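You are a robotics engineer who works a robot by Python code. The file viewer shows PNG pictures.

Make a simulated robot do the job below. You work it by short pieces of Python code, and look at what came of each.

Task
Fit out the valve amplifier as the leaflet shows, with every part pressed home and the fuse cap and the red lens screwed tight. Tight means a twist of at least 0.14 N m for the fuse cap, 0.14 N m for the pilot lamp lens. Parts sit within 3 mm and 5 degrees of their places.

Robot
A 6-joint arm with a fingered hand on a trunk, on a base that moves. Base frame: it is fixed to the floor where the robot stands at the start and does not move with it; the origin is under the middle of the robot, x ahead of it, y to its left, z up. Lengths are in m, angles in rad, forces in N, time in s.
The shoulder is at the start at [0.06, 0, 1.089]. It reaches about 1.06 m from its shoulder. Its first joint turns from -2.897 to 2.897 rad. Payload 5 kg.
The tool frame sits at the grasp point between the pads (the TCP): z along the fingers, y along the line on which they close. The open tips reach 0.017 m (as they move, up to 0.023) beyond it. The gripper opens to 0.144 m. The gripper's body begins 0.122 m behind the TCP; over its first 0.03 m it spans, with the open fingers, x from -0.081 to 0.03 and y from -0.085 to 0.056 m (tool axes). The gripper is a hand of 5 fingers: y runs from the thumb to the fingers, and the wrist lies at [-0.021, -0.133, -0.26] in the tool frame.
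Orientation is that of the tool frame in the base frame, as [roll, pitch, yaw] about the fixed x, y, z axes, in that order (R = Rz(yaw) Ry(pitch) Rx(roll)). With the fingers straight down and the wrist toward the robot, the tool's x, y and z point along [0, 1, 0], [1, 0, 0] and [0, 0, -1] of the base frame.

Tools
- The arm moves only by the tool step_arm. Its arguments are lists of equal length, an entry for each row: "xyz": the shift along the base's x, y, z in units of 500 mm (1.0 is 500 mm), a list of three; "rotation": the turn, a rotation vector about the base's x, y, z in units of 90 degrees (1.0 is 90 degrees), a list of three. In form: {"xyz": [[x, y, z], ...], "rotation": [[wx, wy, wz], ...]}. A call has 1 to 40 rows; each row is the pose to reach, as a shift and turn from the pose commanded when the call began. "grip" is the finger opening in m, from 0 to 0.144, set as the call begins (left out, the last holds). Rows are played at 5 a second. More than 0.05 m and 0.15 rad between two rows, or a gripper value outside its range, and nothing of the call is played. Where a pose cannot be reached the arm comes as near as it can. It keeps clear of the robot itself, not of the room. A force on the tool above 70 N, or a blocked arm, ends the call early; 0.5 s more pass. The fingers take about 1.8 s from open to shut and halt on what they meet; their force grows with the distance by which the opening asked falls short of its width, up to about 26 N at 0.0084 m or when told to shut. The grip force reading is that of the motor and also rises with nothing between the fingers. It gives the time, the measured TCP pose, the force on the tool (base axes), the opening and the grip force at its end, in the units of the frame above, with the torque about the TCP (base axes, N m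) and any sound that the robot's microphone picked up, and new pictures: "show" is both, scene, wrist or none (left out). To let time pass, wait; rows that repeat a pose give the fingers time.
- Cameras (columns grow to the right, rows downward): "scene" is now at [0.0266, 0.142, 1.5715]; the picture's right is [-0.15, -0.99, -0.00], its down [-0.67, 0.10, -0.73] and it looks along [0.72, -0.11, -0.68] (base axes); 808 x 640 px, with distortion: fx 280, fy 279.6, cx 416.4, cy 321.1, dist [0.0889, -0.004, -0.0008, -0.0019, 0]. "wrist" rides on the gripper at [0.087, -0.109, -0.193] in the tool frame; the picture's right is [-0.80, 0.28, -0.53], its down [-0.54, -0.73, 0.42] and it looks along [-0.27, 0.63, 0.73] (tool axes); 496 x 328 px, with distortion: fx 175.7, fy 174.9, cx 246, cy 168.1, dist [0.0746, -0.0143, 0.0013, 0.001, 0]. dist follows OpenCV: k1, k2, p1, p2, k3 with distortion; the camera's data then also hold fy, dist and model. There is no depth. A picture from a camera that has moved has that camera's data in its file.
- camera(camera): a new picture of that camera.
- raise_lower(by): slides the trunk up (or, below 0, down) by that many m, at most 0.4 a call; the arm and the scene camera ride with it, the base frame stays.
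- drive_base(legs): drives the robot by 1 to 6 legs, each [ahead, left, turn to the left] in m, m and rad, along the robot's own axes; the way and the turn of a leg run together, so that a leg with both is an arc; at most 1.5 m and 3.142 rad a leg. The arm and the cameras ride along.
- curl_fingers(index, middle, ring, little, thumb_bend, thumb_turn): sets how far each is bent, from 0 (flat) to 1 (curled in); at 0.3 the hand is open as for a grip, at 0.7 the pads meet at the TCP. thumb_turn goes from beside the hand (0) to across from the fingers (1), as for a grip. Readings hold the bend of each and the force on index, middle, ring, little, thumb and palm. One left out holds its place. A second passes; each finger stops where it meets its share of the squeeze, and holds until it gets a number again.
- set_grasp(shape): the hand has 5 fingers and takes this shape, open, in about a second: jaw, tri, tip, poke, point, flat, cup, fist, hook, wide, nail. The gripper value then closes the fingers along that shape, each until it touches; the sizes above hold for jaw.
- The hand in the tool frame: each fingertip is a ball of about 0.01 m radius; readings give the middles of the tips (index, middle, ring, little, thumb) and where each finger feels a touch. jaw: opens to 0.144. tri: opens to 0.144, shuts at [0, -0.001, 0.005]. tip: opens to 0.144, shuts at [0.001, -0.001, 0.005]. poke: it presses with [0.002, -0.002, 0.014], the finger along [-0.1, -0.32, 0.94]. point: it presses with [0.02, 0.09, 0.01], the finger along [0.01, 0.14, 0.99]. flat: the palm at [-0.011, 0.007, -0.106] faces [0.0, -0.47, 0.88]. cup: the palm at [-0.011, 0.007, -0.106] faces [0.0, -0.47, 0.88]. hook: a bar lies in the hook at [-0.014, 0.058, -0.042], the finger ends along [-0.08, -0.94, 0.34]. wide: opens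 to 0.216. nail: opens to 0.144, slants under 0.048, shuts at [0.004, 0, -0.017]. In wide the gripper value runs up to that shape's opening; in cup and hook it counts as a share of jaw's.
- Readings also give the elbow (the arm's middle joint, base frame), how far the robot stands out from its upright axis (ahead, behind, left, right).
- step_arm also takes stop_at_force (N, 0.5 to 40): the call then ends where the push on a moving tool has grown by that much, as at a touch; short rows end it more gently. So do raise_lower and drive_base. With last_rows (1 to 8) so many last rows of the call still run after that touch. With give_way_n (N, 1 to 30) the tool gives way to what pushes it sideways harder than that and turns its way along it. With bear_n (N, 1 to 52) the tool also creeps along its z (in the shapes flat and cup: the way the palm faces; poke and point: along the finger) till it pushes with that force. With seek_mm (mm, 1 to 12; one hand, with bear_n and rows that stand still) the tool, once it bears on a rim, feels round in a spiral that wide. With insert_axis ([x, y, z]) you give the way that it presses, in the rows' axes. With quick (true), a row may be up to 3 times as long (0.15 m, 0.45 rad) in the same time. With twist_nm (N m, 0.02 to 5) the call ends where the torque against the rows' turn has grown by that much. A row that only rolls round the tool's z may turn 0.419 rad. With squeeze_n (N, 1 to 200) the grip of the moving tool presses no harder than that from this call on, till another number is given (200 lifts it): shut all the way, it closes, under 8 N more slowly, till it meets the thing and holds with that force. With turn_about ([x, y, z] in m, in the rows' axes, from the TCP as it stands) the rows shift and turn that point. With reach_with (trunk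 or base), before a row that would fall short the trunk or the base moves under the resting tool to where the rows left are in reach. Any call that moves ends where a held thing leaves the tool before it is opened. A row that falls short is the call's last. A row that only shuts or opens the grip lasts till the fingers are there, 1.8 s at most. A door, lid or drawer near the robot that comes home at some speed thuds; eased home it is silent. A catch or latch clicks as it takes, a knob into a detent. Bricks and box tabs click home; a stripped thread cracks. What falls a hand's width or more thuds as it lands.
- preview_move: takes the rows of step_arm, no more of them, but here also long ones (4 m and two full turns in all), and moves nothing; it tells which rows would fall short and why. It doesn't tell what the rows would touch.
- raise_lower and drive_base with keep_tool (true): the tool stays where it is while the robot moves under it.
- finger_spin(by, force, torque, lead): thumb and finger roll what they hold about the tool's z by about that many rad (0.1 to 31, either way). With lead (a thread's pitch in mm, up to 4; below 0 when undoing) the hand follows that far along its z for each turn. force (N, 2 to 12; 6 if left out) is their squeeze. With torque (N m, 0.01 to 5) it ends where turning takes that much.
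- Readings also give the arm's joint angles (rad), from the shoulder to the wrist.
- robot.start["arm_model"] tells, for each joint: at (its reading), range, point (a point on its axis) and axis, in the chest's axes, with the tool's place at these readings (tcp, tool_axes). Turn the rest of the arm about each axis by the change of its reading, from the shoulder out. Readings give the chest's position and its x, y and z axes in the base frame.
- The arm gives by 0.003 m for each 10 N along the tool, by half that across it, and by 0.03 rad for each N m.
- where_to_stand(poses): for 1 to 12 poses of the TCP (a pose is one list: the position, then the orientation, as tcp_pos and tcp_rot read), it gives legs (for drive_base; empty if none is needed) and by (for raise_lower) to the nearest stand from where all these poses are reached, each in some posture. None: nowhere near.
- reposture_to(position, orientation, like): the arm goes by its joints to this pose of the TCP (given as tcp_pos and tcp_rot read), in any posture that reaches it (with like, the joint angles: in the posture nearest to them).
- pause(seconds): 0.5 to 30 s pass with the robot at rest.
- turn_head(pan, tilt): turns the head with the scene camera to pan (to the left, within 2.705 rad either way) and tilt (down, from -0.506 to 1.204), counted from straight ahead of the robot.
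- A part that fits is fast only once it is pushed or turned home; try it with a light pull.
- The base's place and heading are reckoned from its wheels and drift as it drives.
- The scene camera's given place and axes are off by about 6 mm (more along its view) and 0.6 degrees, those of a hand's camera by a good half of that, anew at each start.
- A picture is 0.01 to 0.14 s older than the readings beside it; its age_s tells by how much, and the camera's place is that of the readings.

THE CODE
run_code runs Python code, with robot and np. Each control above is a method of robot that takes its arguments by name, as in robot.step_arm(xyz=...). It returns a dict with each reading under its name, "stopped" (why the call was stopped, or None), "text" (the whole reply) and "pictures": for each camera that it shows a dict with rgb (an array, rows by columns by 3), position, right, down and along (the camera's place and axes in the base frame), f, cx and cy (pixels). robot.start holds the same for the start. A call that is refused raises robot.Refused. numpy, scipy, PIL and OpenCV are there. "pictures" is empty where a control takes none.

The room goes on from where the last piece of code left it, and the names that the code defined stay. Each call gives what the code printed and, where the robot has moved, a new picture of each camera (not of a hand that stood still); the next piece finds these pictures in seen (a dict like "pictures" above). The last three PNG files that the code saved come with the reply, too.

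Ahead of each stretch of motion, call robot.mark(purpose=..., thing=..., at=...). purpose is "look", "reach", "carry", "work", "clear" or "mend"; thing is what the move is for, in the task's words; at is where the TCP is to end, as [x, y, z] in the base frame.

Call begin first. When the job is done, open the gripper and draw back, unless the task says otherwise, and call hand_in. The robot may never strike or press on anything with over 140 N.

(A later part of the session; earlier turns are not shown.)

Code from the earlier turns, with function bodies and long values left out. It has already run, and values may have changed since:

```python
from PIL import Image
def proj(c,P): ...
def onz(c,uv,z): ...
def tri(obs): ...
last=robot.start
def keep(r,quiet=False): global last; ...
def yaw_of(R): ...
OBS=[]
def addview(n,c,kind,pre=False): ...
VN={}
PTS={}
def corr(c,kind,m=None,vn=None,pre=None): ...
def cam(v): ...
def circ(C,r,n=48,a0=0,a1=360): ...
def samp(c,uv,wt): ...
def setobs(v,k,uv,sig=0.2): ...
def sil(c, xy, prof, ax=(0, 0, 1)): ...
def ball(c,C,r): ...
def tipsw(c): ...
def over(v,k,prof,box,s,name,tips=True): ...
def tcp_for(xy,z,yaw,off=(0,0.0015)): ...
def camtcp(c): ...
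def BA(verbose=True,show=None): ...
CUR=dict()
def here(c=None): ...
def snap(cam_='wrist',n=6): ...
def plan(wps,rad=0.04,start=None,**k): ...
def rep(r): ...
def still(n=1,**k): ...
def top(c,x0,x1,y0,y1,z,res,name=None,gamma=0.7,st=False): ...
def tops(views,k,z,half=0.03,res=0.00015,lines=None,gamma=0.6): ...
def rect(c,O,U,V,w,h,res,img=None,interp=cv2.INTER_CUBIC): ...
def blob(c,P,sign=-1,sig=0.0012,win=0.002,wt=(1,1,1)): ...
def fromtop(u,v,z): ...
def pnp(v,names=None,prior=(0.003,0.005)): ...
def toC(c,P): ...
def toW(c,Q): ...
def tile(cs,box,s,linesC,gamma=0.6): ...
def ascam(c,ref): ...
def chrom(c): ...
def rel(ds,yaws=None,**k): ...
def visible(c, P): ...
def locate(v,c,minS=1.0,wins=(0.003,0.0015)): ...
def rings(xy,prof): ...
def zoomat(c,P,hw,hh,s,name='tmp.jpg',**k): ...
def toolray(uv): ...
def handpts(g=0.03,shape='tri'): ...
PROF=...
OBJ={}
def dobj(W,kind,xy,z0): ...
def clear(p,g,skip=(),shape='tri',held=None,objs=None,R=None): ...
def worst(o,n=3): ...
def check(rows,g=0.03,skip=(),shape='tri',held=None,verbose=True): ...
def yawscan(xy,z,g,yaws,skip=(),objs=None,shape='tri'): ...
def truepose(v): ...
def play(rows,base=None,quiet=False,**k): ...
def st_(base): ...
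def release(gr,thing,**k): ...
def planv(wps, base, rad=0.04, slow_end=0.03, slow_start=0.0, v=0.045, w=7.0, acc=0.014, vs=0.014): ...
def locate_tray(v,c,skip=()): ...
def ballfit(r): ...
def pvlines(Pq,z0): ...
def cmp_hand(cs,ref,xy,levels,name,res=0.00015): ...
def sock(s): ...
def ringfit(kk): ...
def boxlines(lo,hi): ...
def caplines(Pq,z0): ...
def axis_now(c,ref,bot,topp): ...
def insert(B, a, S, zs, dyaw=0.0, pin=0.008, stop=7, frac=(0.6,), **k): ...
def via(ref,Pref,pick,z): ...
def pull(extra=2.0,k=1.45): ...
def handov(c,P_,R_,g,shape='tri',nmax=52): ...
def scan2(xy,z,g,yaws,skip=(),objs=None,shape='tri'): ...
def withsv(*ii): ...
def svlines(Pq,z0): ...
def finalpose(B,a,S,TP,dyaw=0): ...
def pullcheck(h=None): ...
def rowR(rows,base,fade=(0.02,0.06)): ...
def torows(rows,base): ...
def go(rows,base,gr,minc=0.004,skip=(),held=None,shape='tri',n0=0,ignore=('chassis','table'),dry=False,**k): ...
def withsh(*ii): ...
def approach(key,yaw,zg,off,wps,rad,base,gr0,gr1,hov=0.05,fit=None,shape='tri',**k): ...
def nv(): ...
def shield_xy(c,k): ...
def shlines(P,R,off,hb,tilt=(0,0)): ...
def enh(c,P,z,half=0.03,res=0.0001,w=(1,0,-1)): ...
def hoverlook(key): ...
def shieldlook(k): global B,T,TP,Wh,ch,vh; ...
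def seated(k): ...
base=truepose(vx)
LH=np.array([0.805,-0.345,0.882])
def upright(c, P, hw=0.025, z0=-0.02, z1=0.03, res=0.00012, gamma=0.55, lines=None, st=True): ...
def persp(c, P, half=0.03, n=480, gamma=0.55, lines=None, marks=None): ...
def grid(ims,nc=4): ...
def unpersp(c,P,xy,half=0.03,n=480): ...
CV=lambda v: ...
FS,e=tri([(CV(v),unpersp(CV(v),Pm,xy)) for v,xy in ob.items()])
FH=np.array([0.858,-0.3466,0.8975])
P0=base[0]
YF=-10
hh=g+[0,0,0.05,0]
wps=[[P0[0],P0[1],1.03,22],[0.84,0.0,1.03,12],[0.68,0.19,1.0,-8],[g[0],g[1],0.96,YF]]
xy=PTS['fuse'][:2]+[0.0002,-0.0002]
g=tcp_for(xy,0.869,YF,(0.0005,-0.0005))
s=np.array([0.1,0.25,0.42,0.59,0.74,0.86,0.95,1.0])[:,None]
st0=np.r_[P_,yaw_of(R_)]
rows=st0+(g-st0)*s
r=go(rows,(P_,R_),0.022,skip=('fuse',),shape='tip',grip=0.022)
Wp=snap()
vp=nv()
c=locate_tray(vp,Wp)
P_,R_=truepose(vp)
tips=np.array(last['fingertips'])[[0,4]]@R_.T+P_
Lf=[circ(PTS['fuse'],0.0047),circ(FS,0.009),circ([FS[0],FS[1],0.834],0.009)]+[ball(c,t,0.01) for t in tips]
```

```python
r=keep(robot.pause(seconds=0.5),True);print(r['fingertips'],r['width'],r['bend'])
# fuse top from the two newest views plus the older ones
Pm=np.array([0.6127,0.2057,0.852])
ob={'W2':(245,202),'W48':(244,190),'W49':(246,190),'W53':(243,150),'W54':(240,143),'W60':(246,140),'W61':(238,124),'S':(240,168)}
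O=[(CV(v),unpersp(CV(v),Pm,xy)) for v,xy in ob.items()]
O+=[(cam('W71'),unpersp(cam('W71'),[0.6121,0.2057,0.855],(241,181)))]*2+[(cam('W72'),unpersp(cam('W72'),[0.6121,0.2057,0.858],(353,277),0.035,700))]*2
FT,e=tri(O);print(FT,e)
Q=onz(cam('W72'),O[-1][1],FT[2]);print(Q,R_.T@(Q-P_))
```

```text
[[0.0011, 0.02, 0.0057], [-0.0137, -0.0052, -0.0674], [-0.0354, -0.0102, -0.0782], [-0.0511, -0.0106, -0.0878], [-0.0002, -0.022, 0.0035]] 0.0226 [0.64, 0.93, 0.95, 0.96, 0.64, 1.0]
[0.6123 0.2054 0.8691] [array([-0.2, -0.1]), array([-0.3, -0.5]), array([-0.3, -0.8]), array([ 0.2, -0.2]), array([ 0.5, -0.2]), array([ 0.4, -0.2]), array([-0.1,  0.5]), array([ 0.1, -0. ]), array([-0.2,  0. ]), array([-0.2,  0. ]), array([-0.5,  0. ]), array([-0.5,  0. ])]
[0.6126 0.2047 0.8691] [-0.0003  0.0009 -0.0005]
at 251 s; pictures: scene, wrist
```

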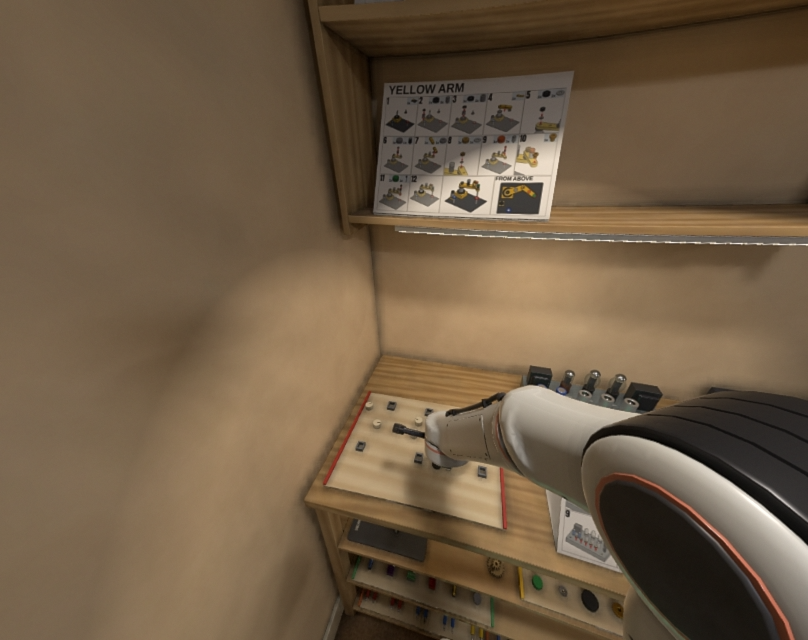

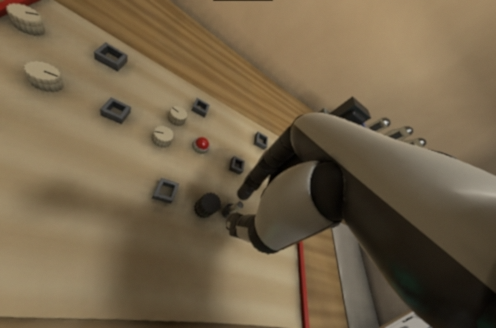

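```python
Wo=snap();co=ascam(Wo,c)
r=still(1,grip=0.0,squeeze_n=7)
print(r['fingertips'],r['touch'])
Wc=snap();vc=nv();cc=locate_tray(vc,Wc);Pc_,Rc_=truepose(vc);print(Pc_,yaw_of(Rc_))
Lf=[circ(FT,0.0047),circ(FS,0.009),circ([FS[0],FS[1],0.834],0.009)]
Image.fromarray(np.hstack([persp(co,[0.6121,0.2057,0.858],half=0.03,n=600,lines=Lf),persp(cc,[0.6121,0.2057,0.858],half=0.03,n=600,lines=Lf),persp(cc,[0.6121,0.2057,0.858],half=0.03,n=600)])).save('a.png')
```

```text
t 252.9 P [0.6124 0.2057 0.868 ] yaw -9.9 tilt [-0.04  0.05] F [0.04, -0.09, 0.26] T [0.04, -0.03, 0.02] w 0.0067 gf 7.5 ff [6.0, 0.0, 0.0, 0.0, 5.8, 0.0] stop None
[[0.0022, 0.012, 0.0063], [-0.0133, -0.0042, -0.0744], [-0.0349, -0.0106, -0.085], [-0.0505, -0.0102, -0.0946], [0.0002, -0.0138, 0.0031]] [[0.002, 0.0048, 0.0058], None, None, None, [0.0009, -0.0047, 0.0044]]
W73 pnp [ 0.3 -0.7  0.7 -0.2 -0.7  1.9] rms 0.05 n 4 ['k1', 'k2', 'k3', 'k4']
[0.6127 0.205  0.8687] -9.81284851132238
at 253 s; pictures: scene, wrist, a.png
```

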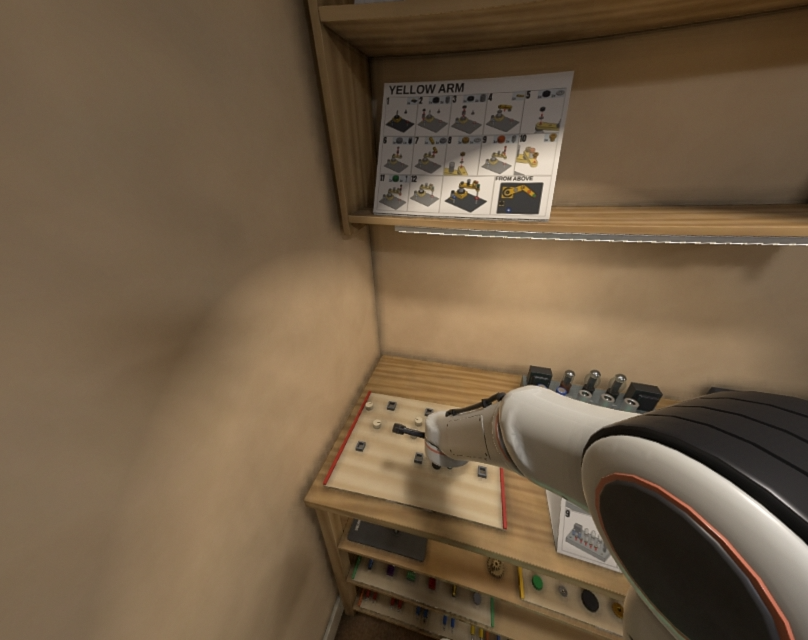

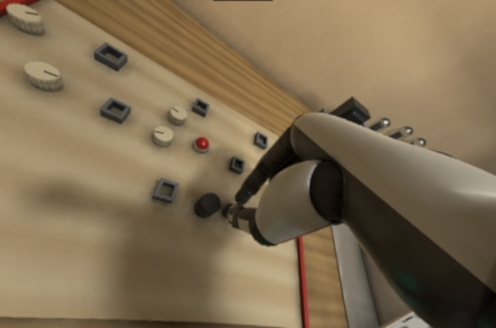

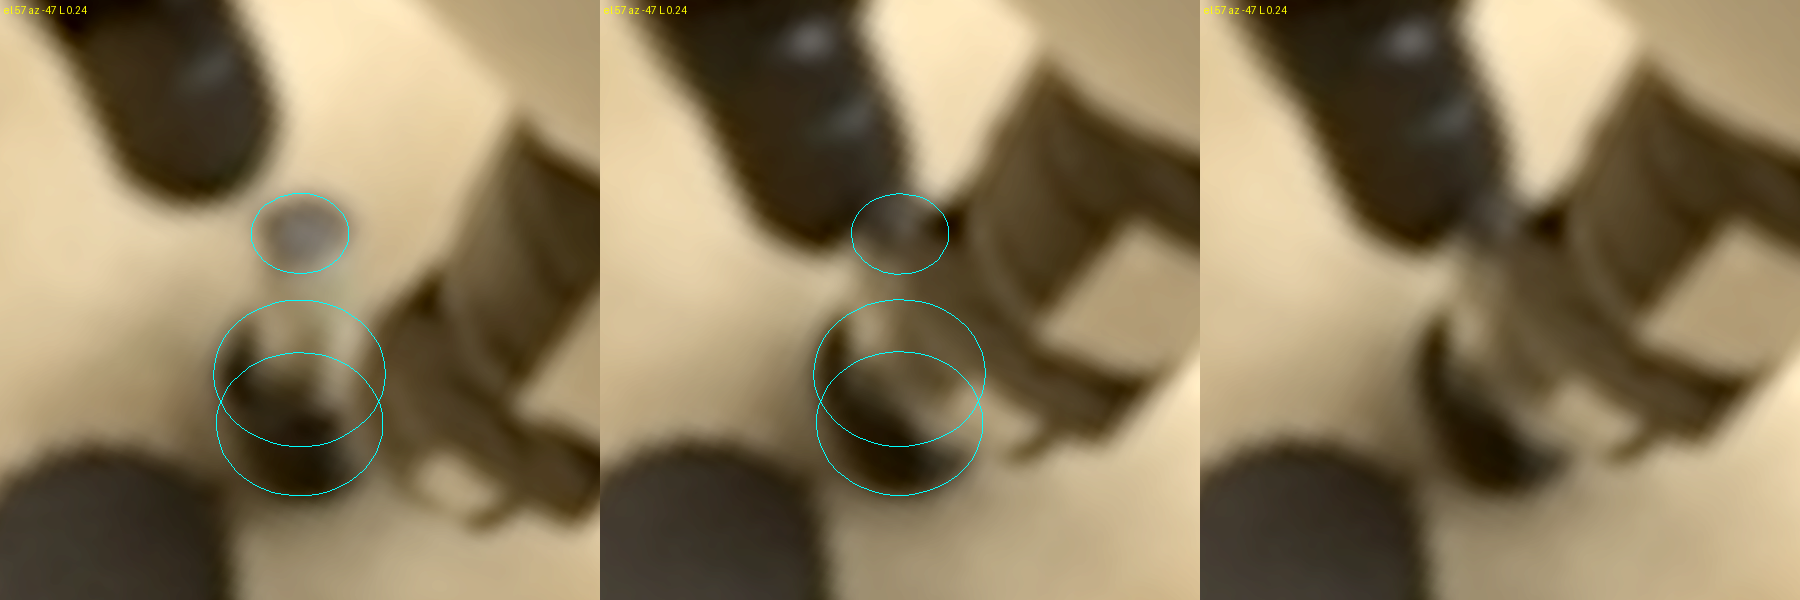

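```python
OBJ.pop('fuse');PROF['stand']=[(0,0.009),(0.0105,0.009)];OBJ['stand']=('stand',FS[:2].copy(),0.834)
hb=Pc_[2]-0.834;offF=(0.0008,0.0002)
h=tcp_for(FH,FH[2]+0.018+hb,-60,offF);print(h,hb)
base=(Pc_,Rc_)
wps=[[Pc_[0],Pc_[1],0.95,YF],[0.80,0.04,1.03,-35],[0.855,-0.12,1.03,-55],[h[0],h[1]+0.002,1.015,-60],h]
rows=planv(wps,base,rad=0.055,slow_start=0.018,slow_end=0.015,vs=0.01)
Q=go(rows,base,0.009,held=('fu',hb),skip=('stand',),shape='tip',dry=True);print(np.round(rows,3))
robot.mark(purpose='carry',thing='fuse',at=h[:3].tolist())
r=go(rows,base,0.009,held=('fu',hb),skip=('stand',),shape='tip')
print(r['fingertips'],r['touch'])
Wh=snap();vh=nv();ch=locate(vh,Wh);TP=truepose(vh);print(vh,TP[0],yaw_of(TP[1]),np.degrees(TP[1][:2,2]))
Tf=TP[0]+TP[1]@np.array([offF[0],offF[1],hb-0.035]);Bf=TP[0]+TP[1]@np.array([offF[0],offF[1],hb])
Lf=[circ(Tf,0.0047),circ(Bf,0.0047),circ(FH,0.0085),circ(FH,0.0055),circ([FH[0],FH[1],0.8766],0.0085)]
Pm=(Bf+FH)/2+[0,0,0.005]
Image.fromarray(np.hstack([persp(ch,Pm,n=750,lines=Lf),persp(ch,Pm,n=750)])).save('a.png')
```

```text
[  0.8572  -0.3468   0.9502 -60.    ] 0.034717668628282294
rows 22 ikerr 0.0000 [('fcap', 14, 0), ('fh', 17, 21), ('S3', 32, 21), ('T2b', 39, 21), ('T2', 44, 21)] min|q6| 0.52 dq [0.08 0.06 0.   0.11 0.12 0.06 0.16] qend [ 0.38  0.7   0.    1.28 -0.81  0.84  0.81]
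[[  0.613   0.205   0.876  -9.83 ]
 [  0.613   0.205   0.886  -9.853]
 [  0.613   0.205   0.904  -9.931]
 [  0.619   0.199   0.934 -10.835]
 [  0.643   0.178   0.962 -14.026]
 [  0.675   0.15    0.976 -18.269]
 [  0.707   0.122   0.99  -22.54 ]
 [  0.739   0.094   1.004 -26.811]
 [  0.77    0.065   1.017 -31.117]
 [  0.797   0.031   1.027 -35.911]
 [  0.817  -0.009   1.03  -41.112]
 [  0.831  -0.051   1.03  -46.406]
 [  0.845  -0.094   1.03  -51.388]
 [  0.853  -0.138   1.028 -54.774]
 [  0.856  -0.182   1.026 -56.39 ]
 [  0.856  -0.227   1.023 -57.384]
 [  0.856  -0.272   1.02  -58.377]
 [  0.857  -0.316   1.013 -59.347]
 [  0.857  -0.34    0.989 -59.882]
 [  0.857  -0.346   0.969 -59.991]
 [  0.857  -0.347   0.958 -60.   ]
 [  0.857  -0.347   0.95  -60.   ]]
rows 22 ikerr 0.0000 [('fcap', 14, 0), ('fh', 17, 21), ('S3', 32, 21), ('T2b', 39, 21), ('T2', 44, 21)] min|q6| 0.52 dq [0.08 0.06 0.   0.11 0.12 0.06 0.16] qend [ 0.38  0.7   0.    1.28 -0.81  0.84  0.81]
t 258.4 P [ 0.8592 -0.3465  0.9492] yaw -59.9 tilt [ 0.09 -0.15] F [1.6, 0.1, -0.5] T [-0.03, 0.03, 0.01] w 0.0066 gf 7.0 ff [5.9, 0.0, 0.0, 0.0, 5.9, 0.1] stop None
   aim [  0.8572  -0.3468   0.9502 -60.    ] err [ 2.   0.3 -1.1]
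[[0.0022, 0.012, 0.0063], [-0.0118, -0.0027, -0.0837], [-0.0353, -0.007, -0.0936], [-0.0517, -0.0066, -0.1004], [0.0002, -0.0138, 0.0031]] [[0.0003, 0.0046, 0.0054], None, None, None, [0.0005, -0.0049, 0.0039]]
W74 pnp [-1.6 -1.4  2.4  3.7  0.5 -8.3] rms 0.18 n 11
W74 [ 0.8576 -0.3479  0.9516] -60.40645288373647 [0.0584 0.0651]
at 258 s; pictures: scene, wrist, a.png
```

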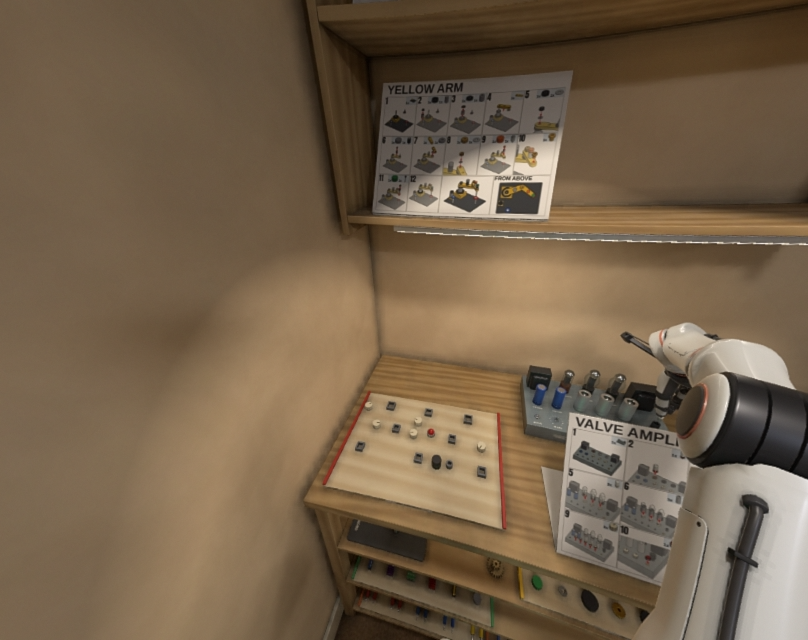

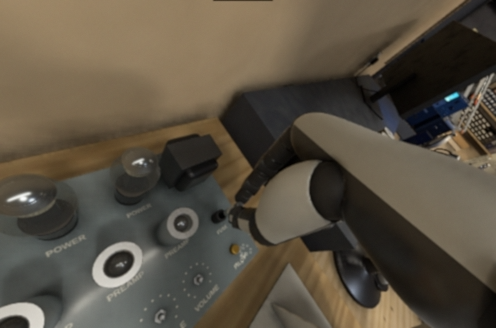

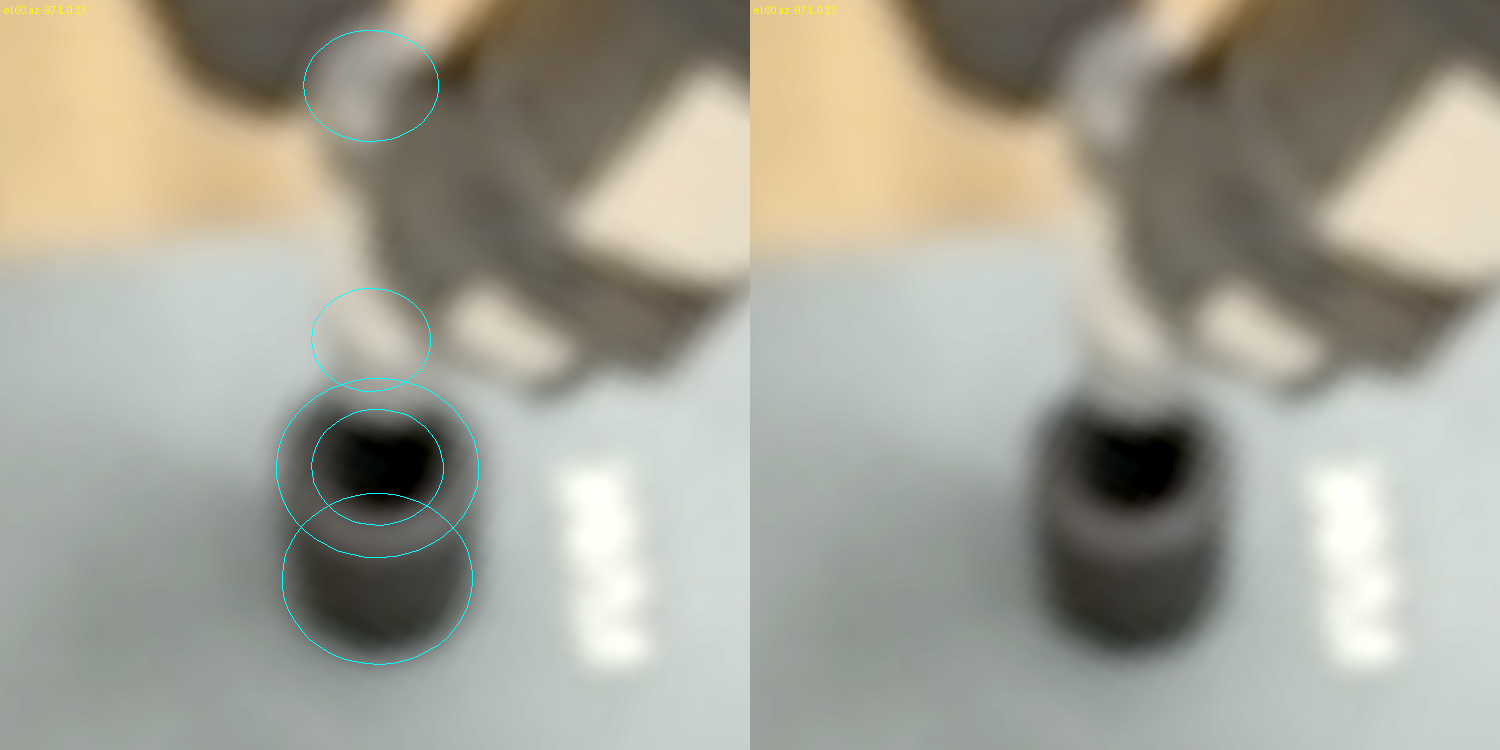

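```python
Wh=snap(n=24);addview(vh,Wh,'w');ch=cam(vh)
for o in OBS:
    if o[0]==vh: print(o[1],np.round(o[2],1),np.round(proj(ch,PTS[o[1]])[0]-o[2],2))
a=persp(ch,Pm,n=750,gamma=1.0,lines=Lf);b=persp(ch,Pm,n=750,gamma=1.0)
Image.fromarray(np.hstack([a,b])).save('a.png')
S=snap('scene',24);cS=corr(S,'s',None,VN['S4'])
Image.fromarray(np.hstack([persp(cS,Pm,half=0.04,n=750,lines=Lf,gamma=0.8),persp(cS,Pm,half=0.04,n=750,gamma=0.8)])).save('b.png')
zoomat(ch,Pm,22,18,24,name='c.png',gamma=0.8)
u,v=np.round(proj(ch,Bf)[0]).astype(int);print(u,v,proj(ch,Bf),proj(ch,FH));print(np.round(Wh['f32'][v-7:v+8,u-12:u+8].mean(2)).astype(int))
```

```text
d1_1 [124.5 311.7] [-0.36 -0.3 ]
d4_3 [140.8 319.8] [ 0.37 -0.17]
d4_4 [144.9 308.8] [0.2 0. ]
d4_5 [152.  300.3] [0.12 0.05]
d4_6 [160.1 295.4] [0.16 0.07]
d4_7 [168.1 294.8] [-0.01  0.15]
d4_8 [173.9 298.8] [-0.09 -0.02]
d5_3 [183.1 281.1] [0.04 0.1 ]
d5_4 [185.6 272.9] [-0.1   0.08]
d5_5 [190.4 266.8] [-0.15  0.08]
d5_6 [196.4 263.5] [-0.34 -0.27]
227 211 [[226.9579 210.8748]] [[220.7994 214.6396]]
[[56 59 64 68 71 73 74 76 76 77 78 78 79 79 78 75 75 75 72 59]
 [55 58 63 68 70 72 73 74 75 76 77 78 78 78 78 77 77 76 67 50]
 [53 56 61 66 68 70 71 73 74 75 76 77 77 78 78 78 78 74 62 44]
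 [51 54 58 64 66 68 70 72 73 74 75 75 75 75 77 76 73 65 50 37]
 [48 50 57 62 63 63 65 68 72 74 74 71 71 73 75 70 59 47 35 30]
 [46 48 52 55 51 45 44 51 61 67 66 65 70 74 71 58 42 32 28 29]
 [43 42 42 38 32 26 25 29 40 52 55 60 72 75 64 46 32 28 29 30]
 [37 32 28 25 21 17 15 17 30 46 53 62 75 73 54 36 28 28 30 30]
 [26 22 23 21 16 11  9 11 28 48 54 62 74 67 45 31 28 29 31 30]
 [17 19 24 19 10  6  5  6 23 44 53 59 66 55 39 32 29 30 30 28]
 [14 20 25 17  6  4  3  4 16 37 50 56 57 47 42 46 43 37 31 27]
 [14 21 25 18  5  2  3  2  7 25 41 53 56 49 54 67 66 51 34 26]
 [14 20 26 21  8  2  2  2  3 14 32 52 61 53 61 76 76 58 36 25]
 [14 19 25 26 17  6  3  4  7 17 35 57 66 57 63 77 75 53 32 25]
 [14 16 22 29 27 19 13 14 19 28 45 64 70 61 65 77 72 48 29 25]]
at 258 s; pictures: a.png, b.png, c.png
```

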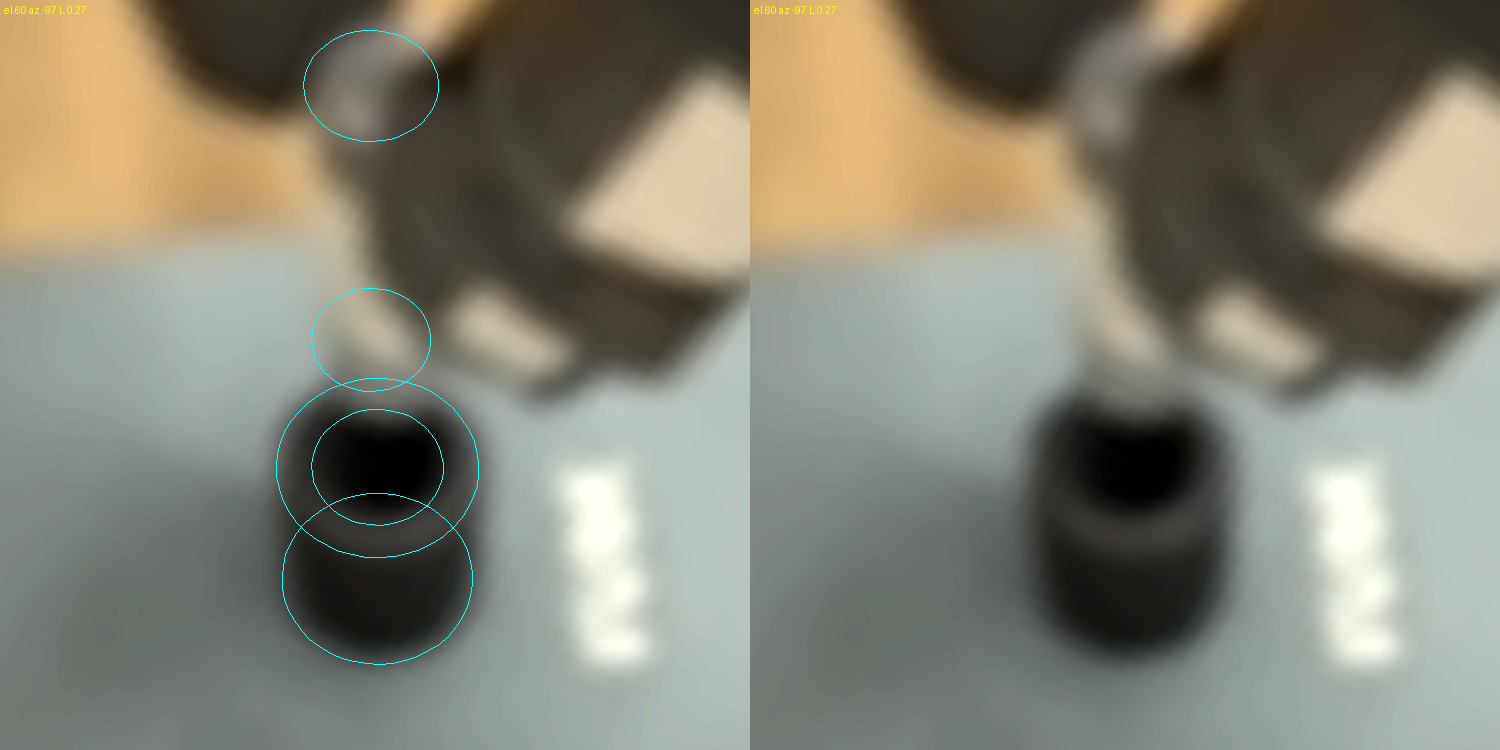

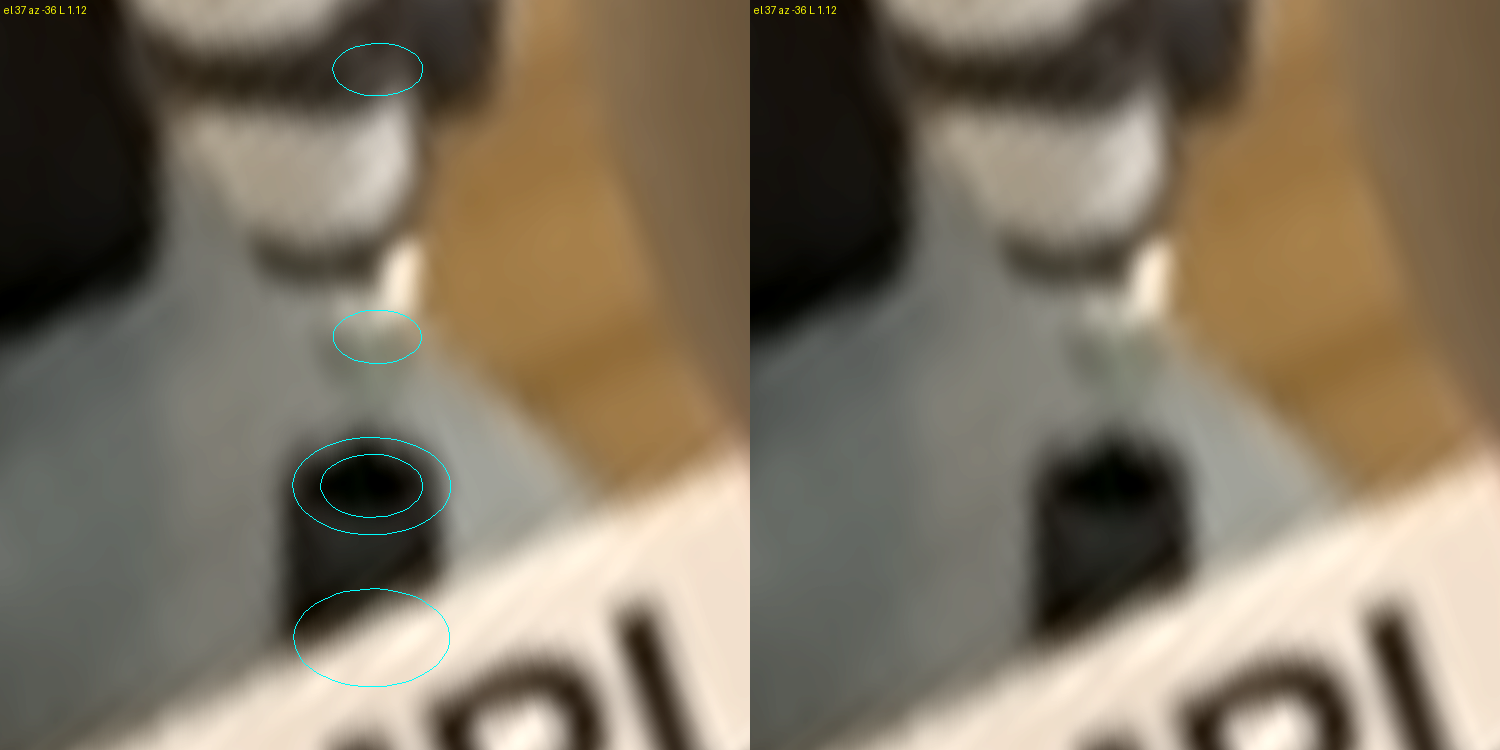

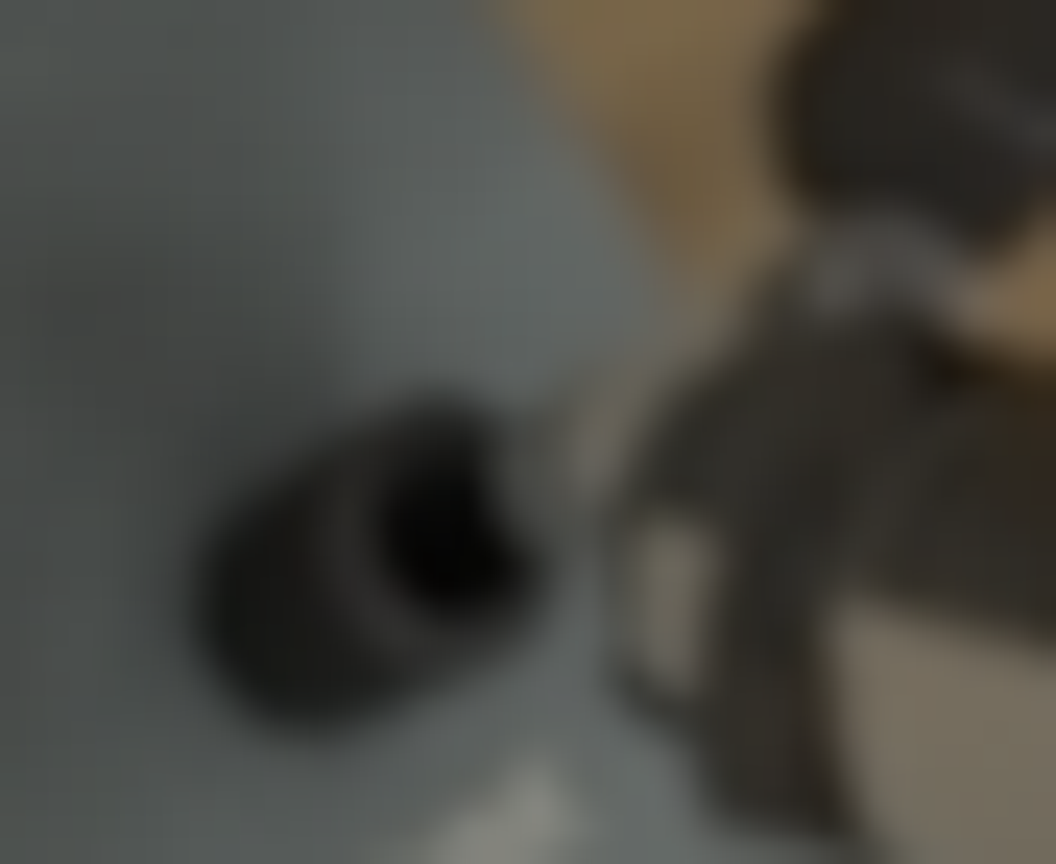

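```python
Bm=np.array([FH[0]-0.0003,FH[1]+0.0002,TP[0][2]-0.037]);am=np.array([0.033,-0.008,1.]);am/=np.linalg.norm(am)
robot.mark(purpose='carry',thing='fuse',at=[h[0],h[1],0.913])
z0=CUR['P'][2]
r=insert(Bm,am,FH,[3,7,10,13,16,19,23,27,31,34,37,40],pin=0.0,stop=3)
print('went',(z0-CUR['P'][2])*1000,r['touch'])
W2_=snap(n=12);v2=nv();c2=locate(v2,W2_);TP2=truepose(v2);print(TP2[0])
Image.fromarray(np.hstack([persp(c2,FH+[0,0,0.008],n=750,lines=Lf[2:],gamma=0.7),persp(c2,FH+[0,0,0.008],n=750,gamma=0.7)])).save('a.png')
```

```text
shift [  0.3  -0.2 -17.1] turn [-0.46 -1.89  0.  ]
t 261.7 P [ 0.8566 -0.3457  0.9116] yaw -60.0 tilt [ 1.72 -0.45] F [0.4, -0.4, 1.1] T [0.02, 0.01, 0.0] w 0.0066 gf 7.0 ff [6.0, 0.0, 0.1, 0.0, 6.0, 0.0] stop stopped in row 12: the force on the tool changed by as much as was asked; the commanded pose now lies on the row's line, as far along as the tool got
    {'stopped in row 12': "the force on the tool changed by as much as was asked; the commanded pose now lies on the row's line, as far along as the tool got"}
went 37.56194010716485 [[0.0015, 0.0051, 0.0051], None, None, None, [-0.0002, -0.0049, 0.0045]]
W75 pnp [ 0.5 -0.9  1.7  3.6  0.  -6.7] rms 0.17 n 10
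[ 0.8571 -0.3466  0.9133]
at 262 s; pictures: scene, wrist, a.png
```

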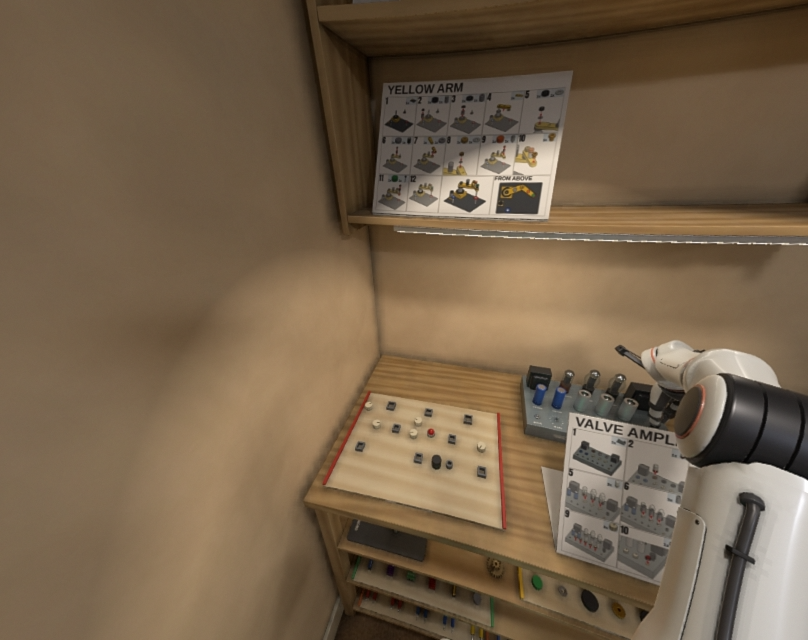

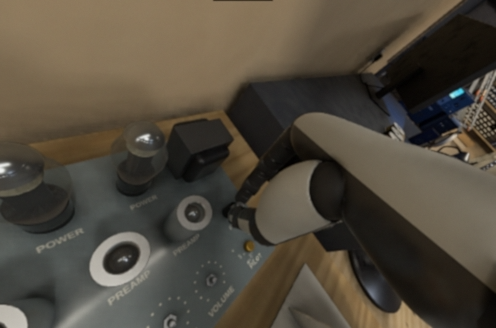

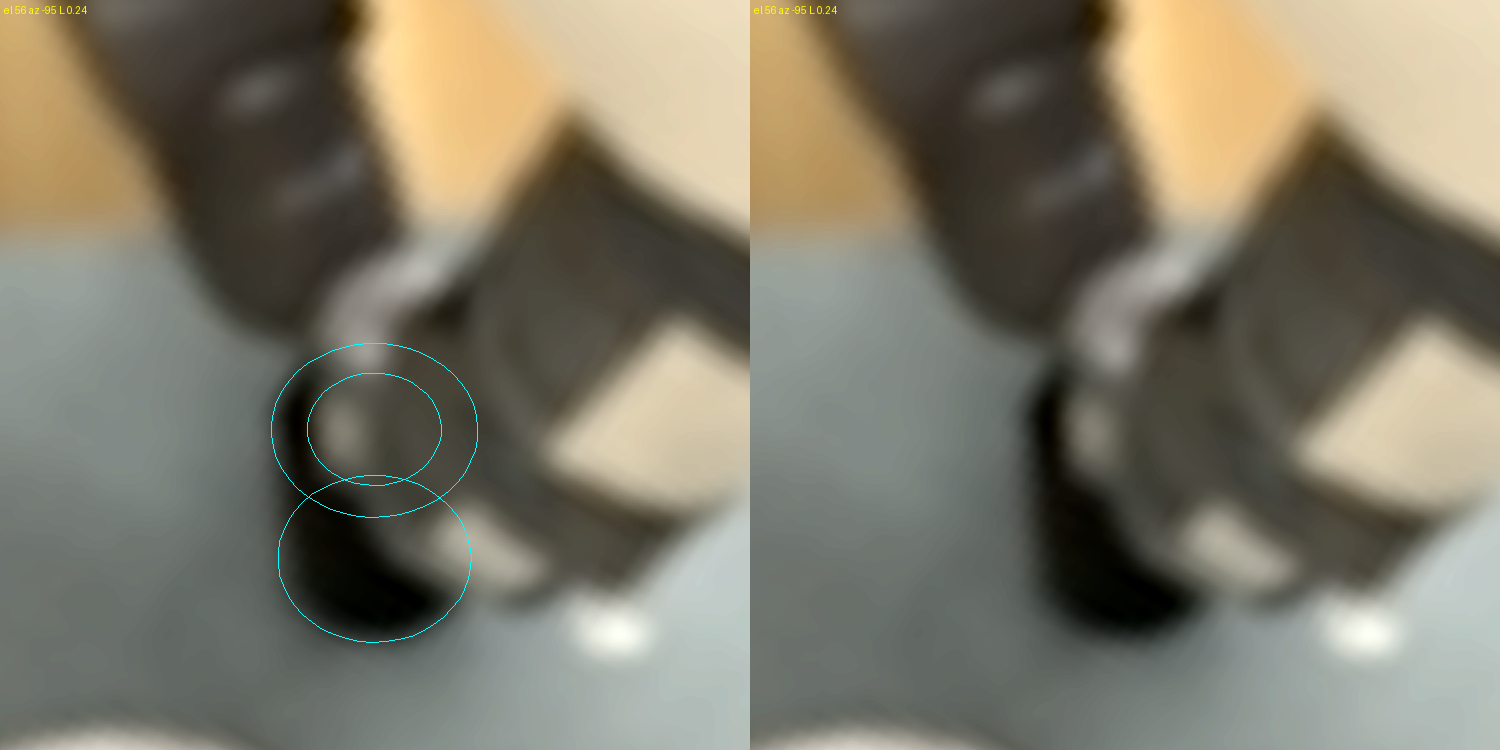

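```python
robot.mark(purpose='work',thing='fuse',at=[h[0],h[1],0.911])
z1=CUR['P'][2]
r=still(5,bear_n=10,squeeze_n=12,insert_axis=[0,0,-1])
print('went',(z1-CUR['P'][2])*1000,r['touch'],r['fingertips'])
W3_=snap(n=12);v3=nv();c3=locate(v3,W3_);TP3=truepose(v3);print(TP3[0])
Image.fromarray(np.hstack([persp(c2,FH+[0,0,0.008],n=750,gamma=0.7),persp(c3,FH+[0,0,0.008],n=750,gamma=0.7)])).save('a.png')
```

```text
t 262.9 P [ 0.8573 -0.3461  0.9071] yaw -60.0 tilt [ 1.82 -0.57] F [-0.6, 0.51, 6.26] T [0.01, 0.0, 0.0] w 0.0066 gf 11.9 ff [10.9, 0.1, 0.0, 0.0, 12.0, 0.0] stop None
went 4.5363297218482534 [[0.0018, 0.0039, 0.0049], None, None, None, [0.0012, -0.0049, 0.0035]] [[0.0016, 0.0118, 0.0053], [-0.0118, -0.0027, -0.0837], [-0.0362, -0.0059, -0.0931], [-0.0517, -0.0066, -0.1004], [0.0002, -0.0138, 0.0031]]
W76 pnp [ 1.1 -0.9  0.8  2.9  0.4  3.9] rms 0.17 n 10
[ 0.8584 -0.347   0.9079]
at 263 s; pictures: scene, wrist, a.png
```

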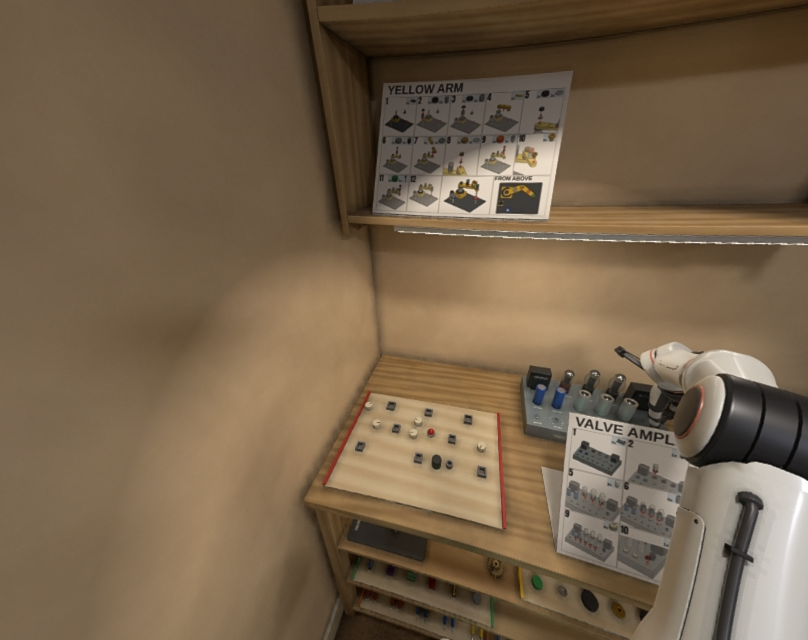

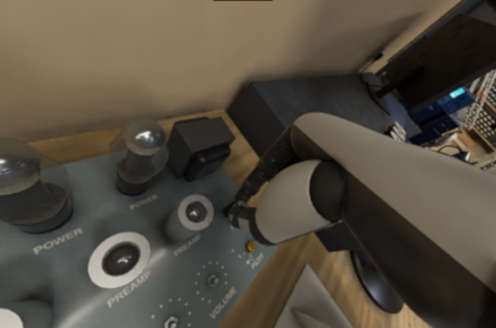

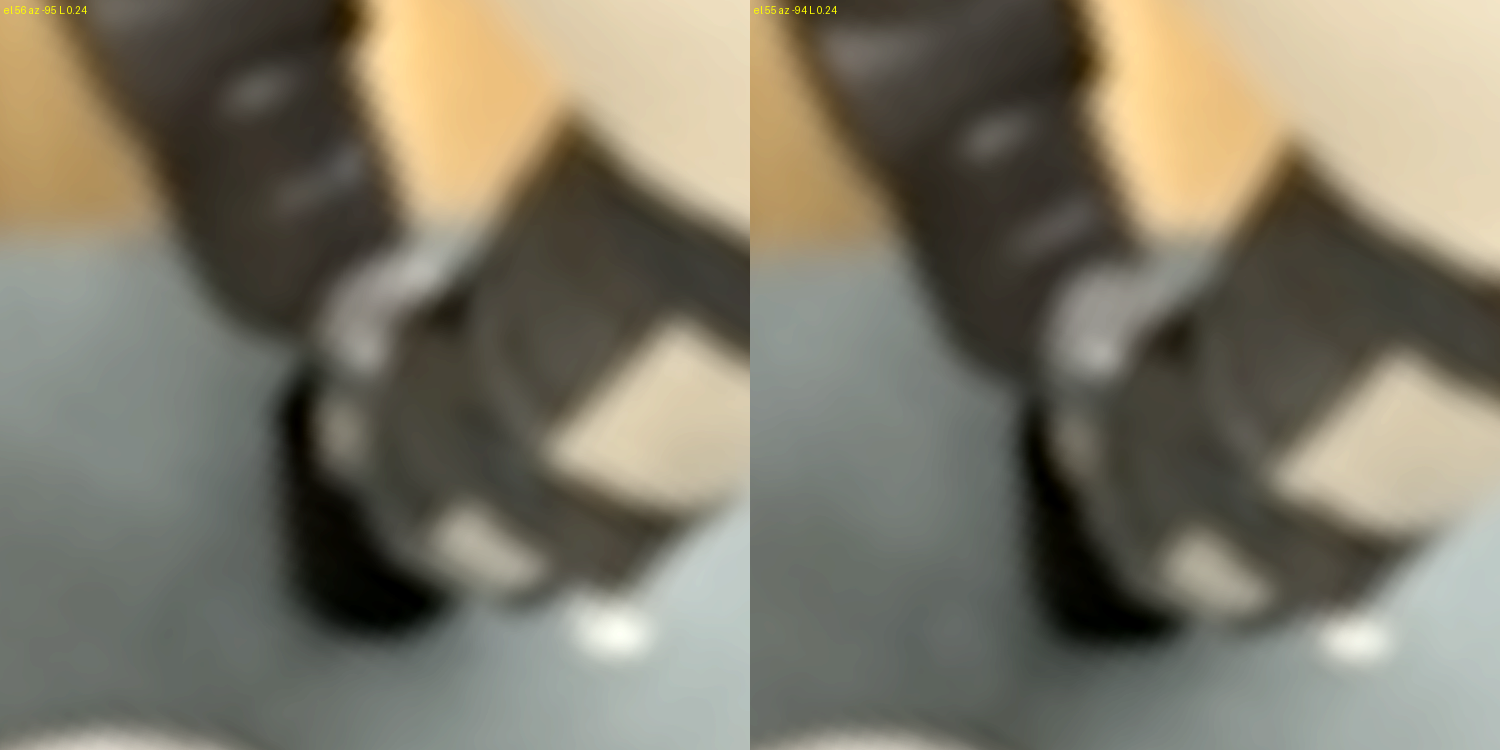

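```python
print(last['force'])
z1=CUR['P'][2]
r=still(6,bear_n=15,squeeze_n=24,insert_axis=[0,0,-1])
print('went',(z1-CUR['P'][2])*1000,r['force'],r['touch'],r['fingertips'])
W4_=snap(n=12);v4=nv();c4=locate(v4,W4_);TP4=truepose(v4);print(TP4[0])
Image.fromarray(np.hstack([persp(c3,FH+[0,0,0.008],n=750,gamma=0.7),persp(c4,FH+[0,0,0.008],n=750,gamma=0.7)])).save('a.png')
```

```text
[-0.5, 0.5, 6.0]
t 264.4 P [ 0.8579 -0.3462  0.9071] yaw -60.0 tilt [ 2.07 -0.61] F [-2.34, 0.45, 12.26] T [0.0, 0.0, -0.01] w 0.0064 gf 24.4 ff [23.2, 0.0, 0.0, 0.1, 26.1, 0.0] stop None
went -0.04231612339855584 [-2.4, 1.5, 15.6] [[0.0024, 0.0045, 0.0054], None, None, None, [0.0012, -0.005, 0.0032]] [[0.0022, 0.0099, 0.005], [-0.0118, -0.0027, -0.0837], [-0.0356, -0.0061, -0.0928], [-0.0531, -0.008, -0.0991], [-0.0004, -0.0124, 0.0038]]
W77 pnp [-0.  -0.9 -0.6 -0.1 -0.  -0.1] rms 0.11 n 9
[ 0.8579 -0.3472  0.9066]
at 264 s; pictures: scene, wrist, a.png
```

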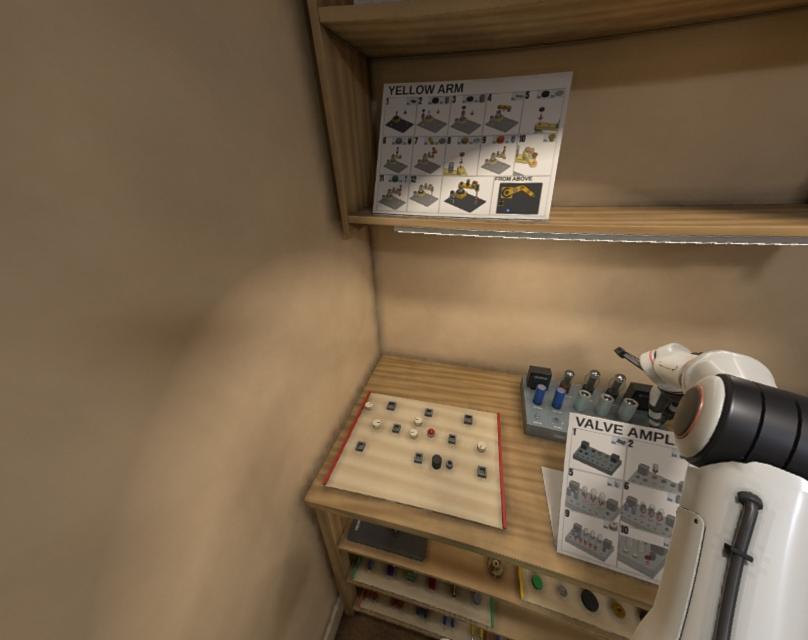

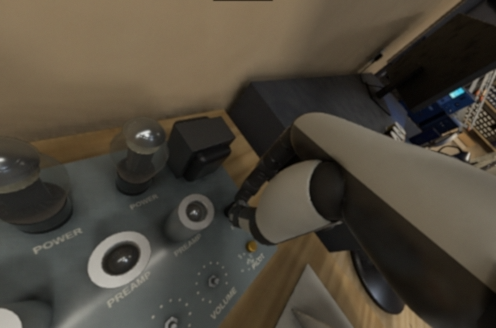

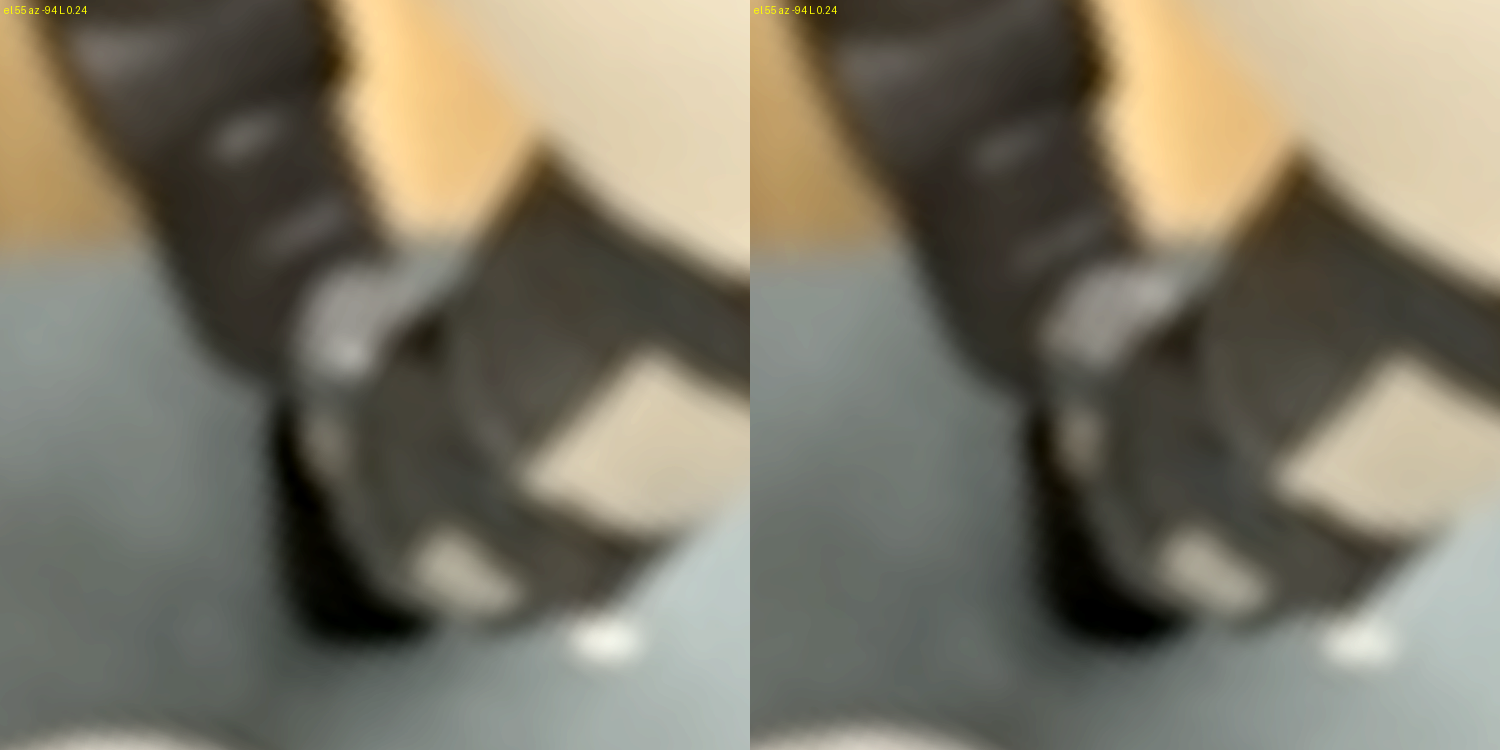

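```python
Fz,dz=pullcheck(0.0115)
print(last['touch'])
W5_=snap(n=12);v5=nv();c5=locate(v5,W5_);TP5=truepose(v5);print(TP5[0])
Image.fromarray(np.hstack([persp(c4,FH+[0,0,0.008],n=750,gamma=0.7),persp(c5,FH+[0,0,0.008],n=750,gamma=0.7)])).save('a.png')
```

```text
t 265.0 P [ 0.8565 -0.3452  0.9082] yaw -60.0 tilt [ 1.68 -0.38] F [-0.8, 0.3, -0.8] T [-0.03, -0.03, 0.04] w 0.0056 gf 23.5 ff [20.9, 0.0, 0.0, 0.0, 20.3, 0.0] stop None
pull: Fz -0.8, hand rose 1.0 mm of 11.5
[[0.0019, 0.0056, 0.0049], None, None, None, [0.002, -0.005, 0.0039]]
W78 pnp [ 1.4 -2.   0.5 20.1 -0.2 -0.6] rms 0.16 n 10
[ 0.8579 -0.3472  0.9086]
at 265 s; pictures: scene, wrist, a.png
```

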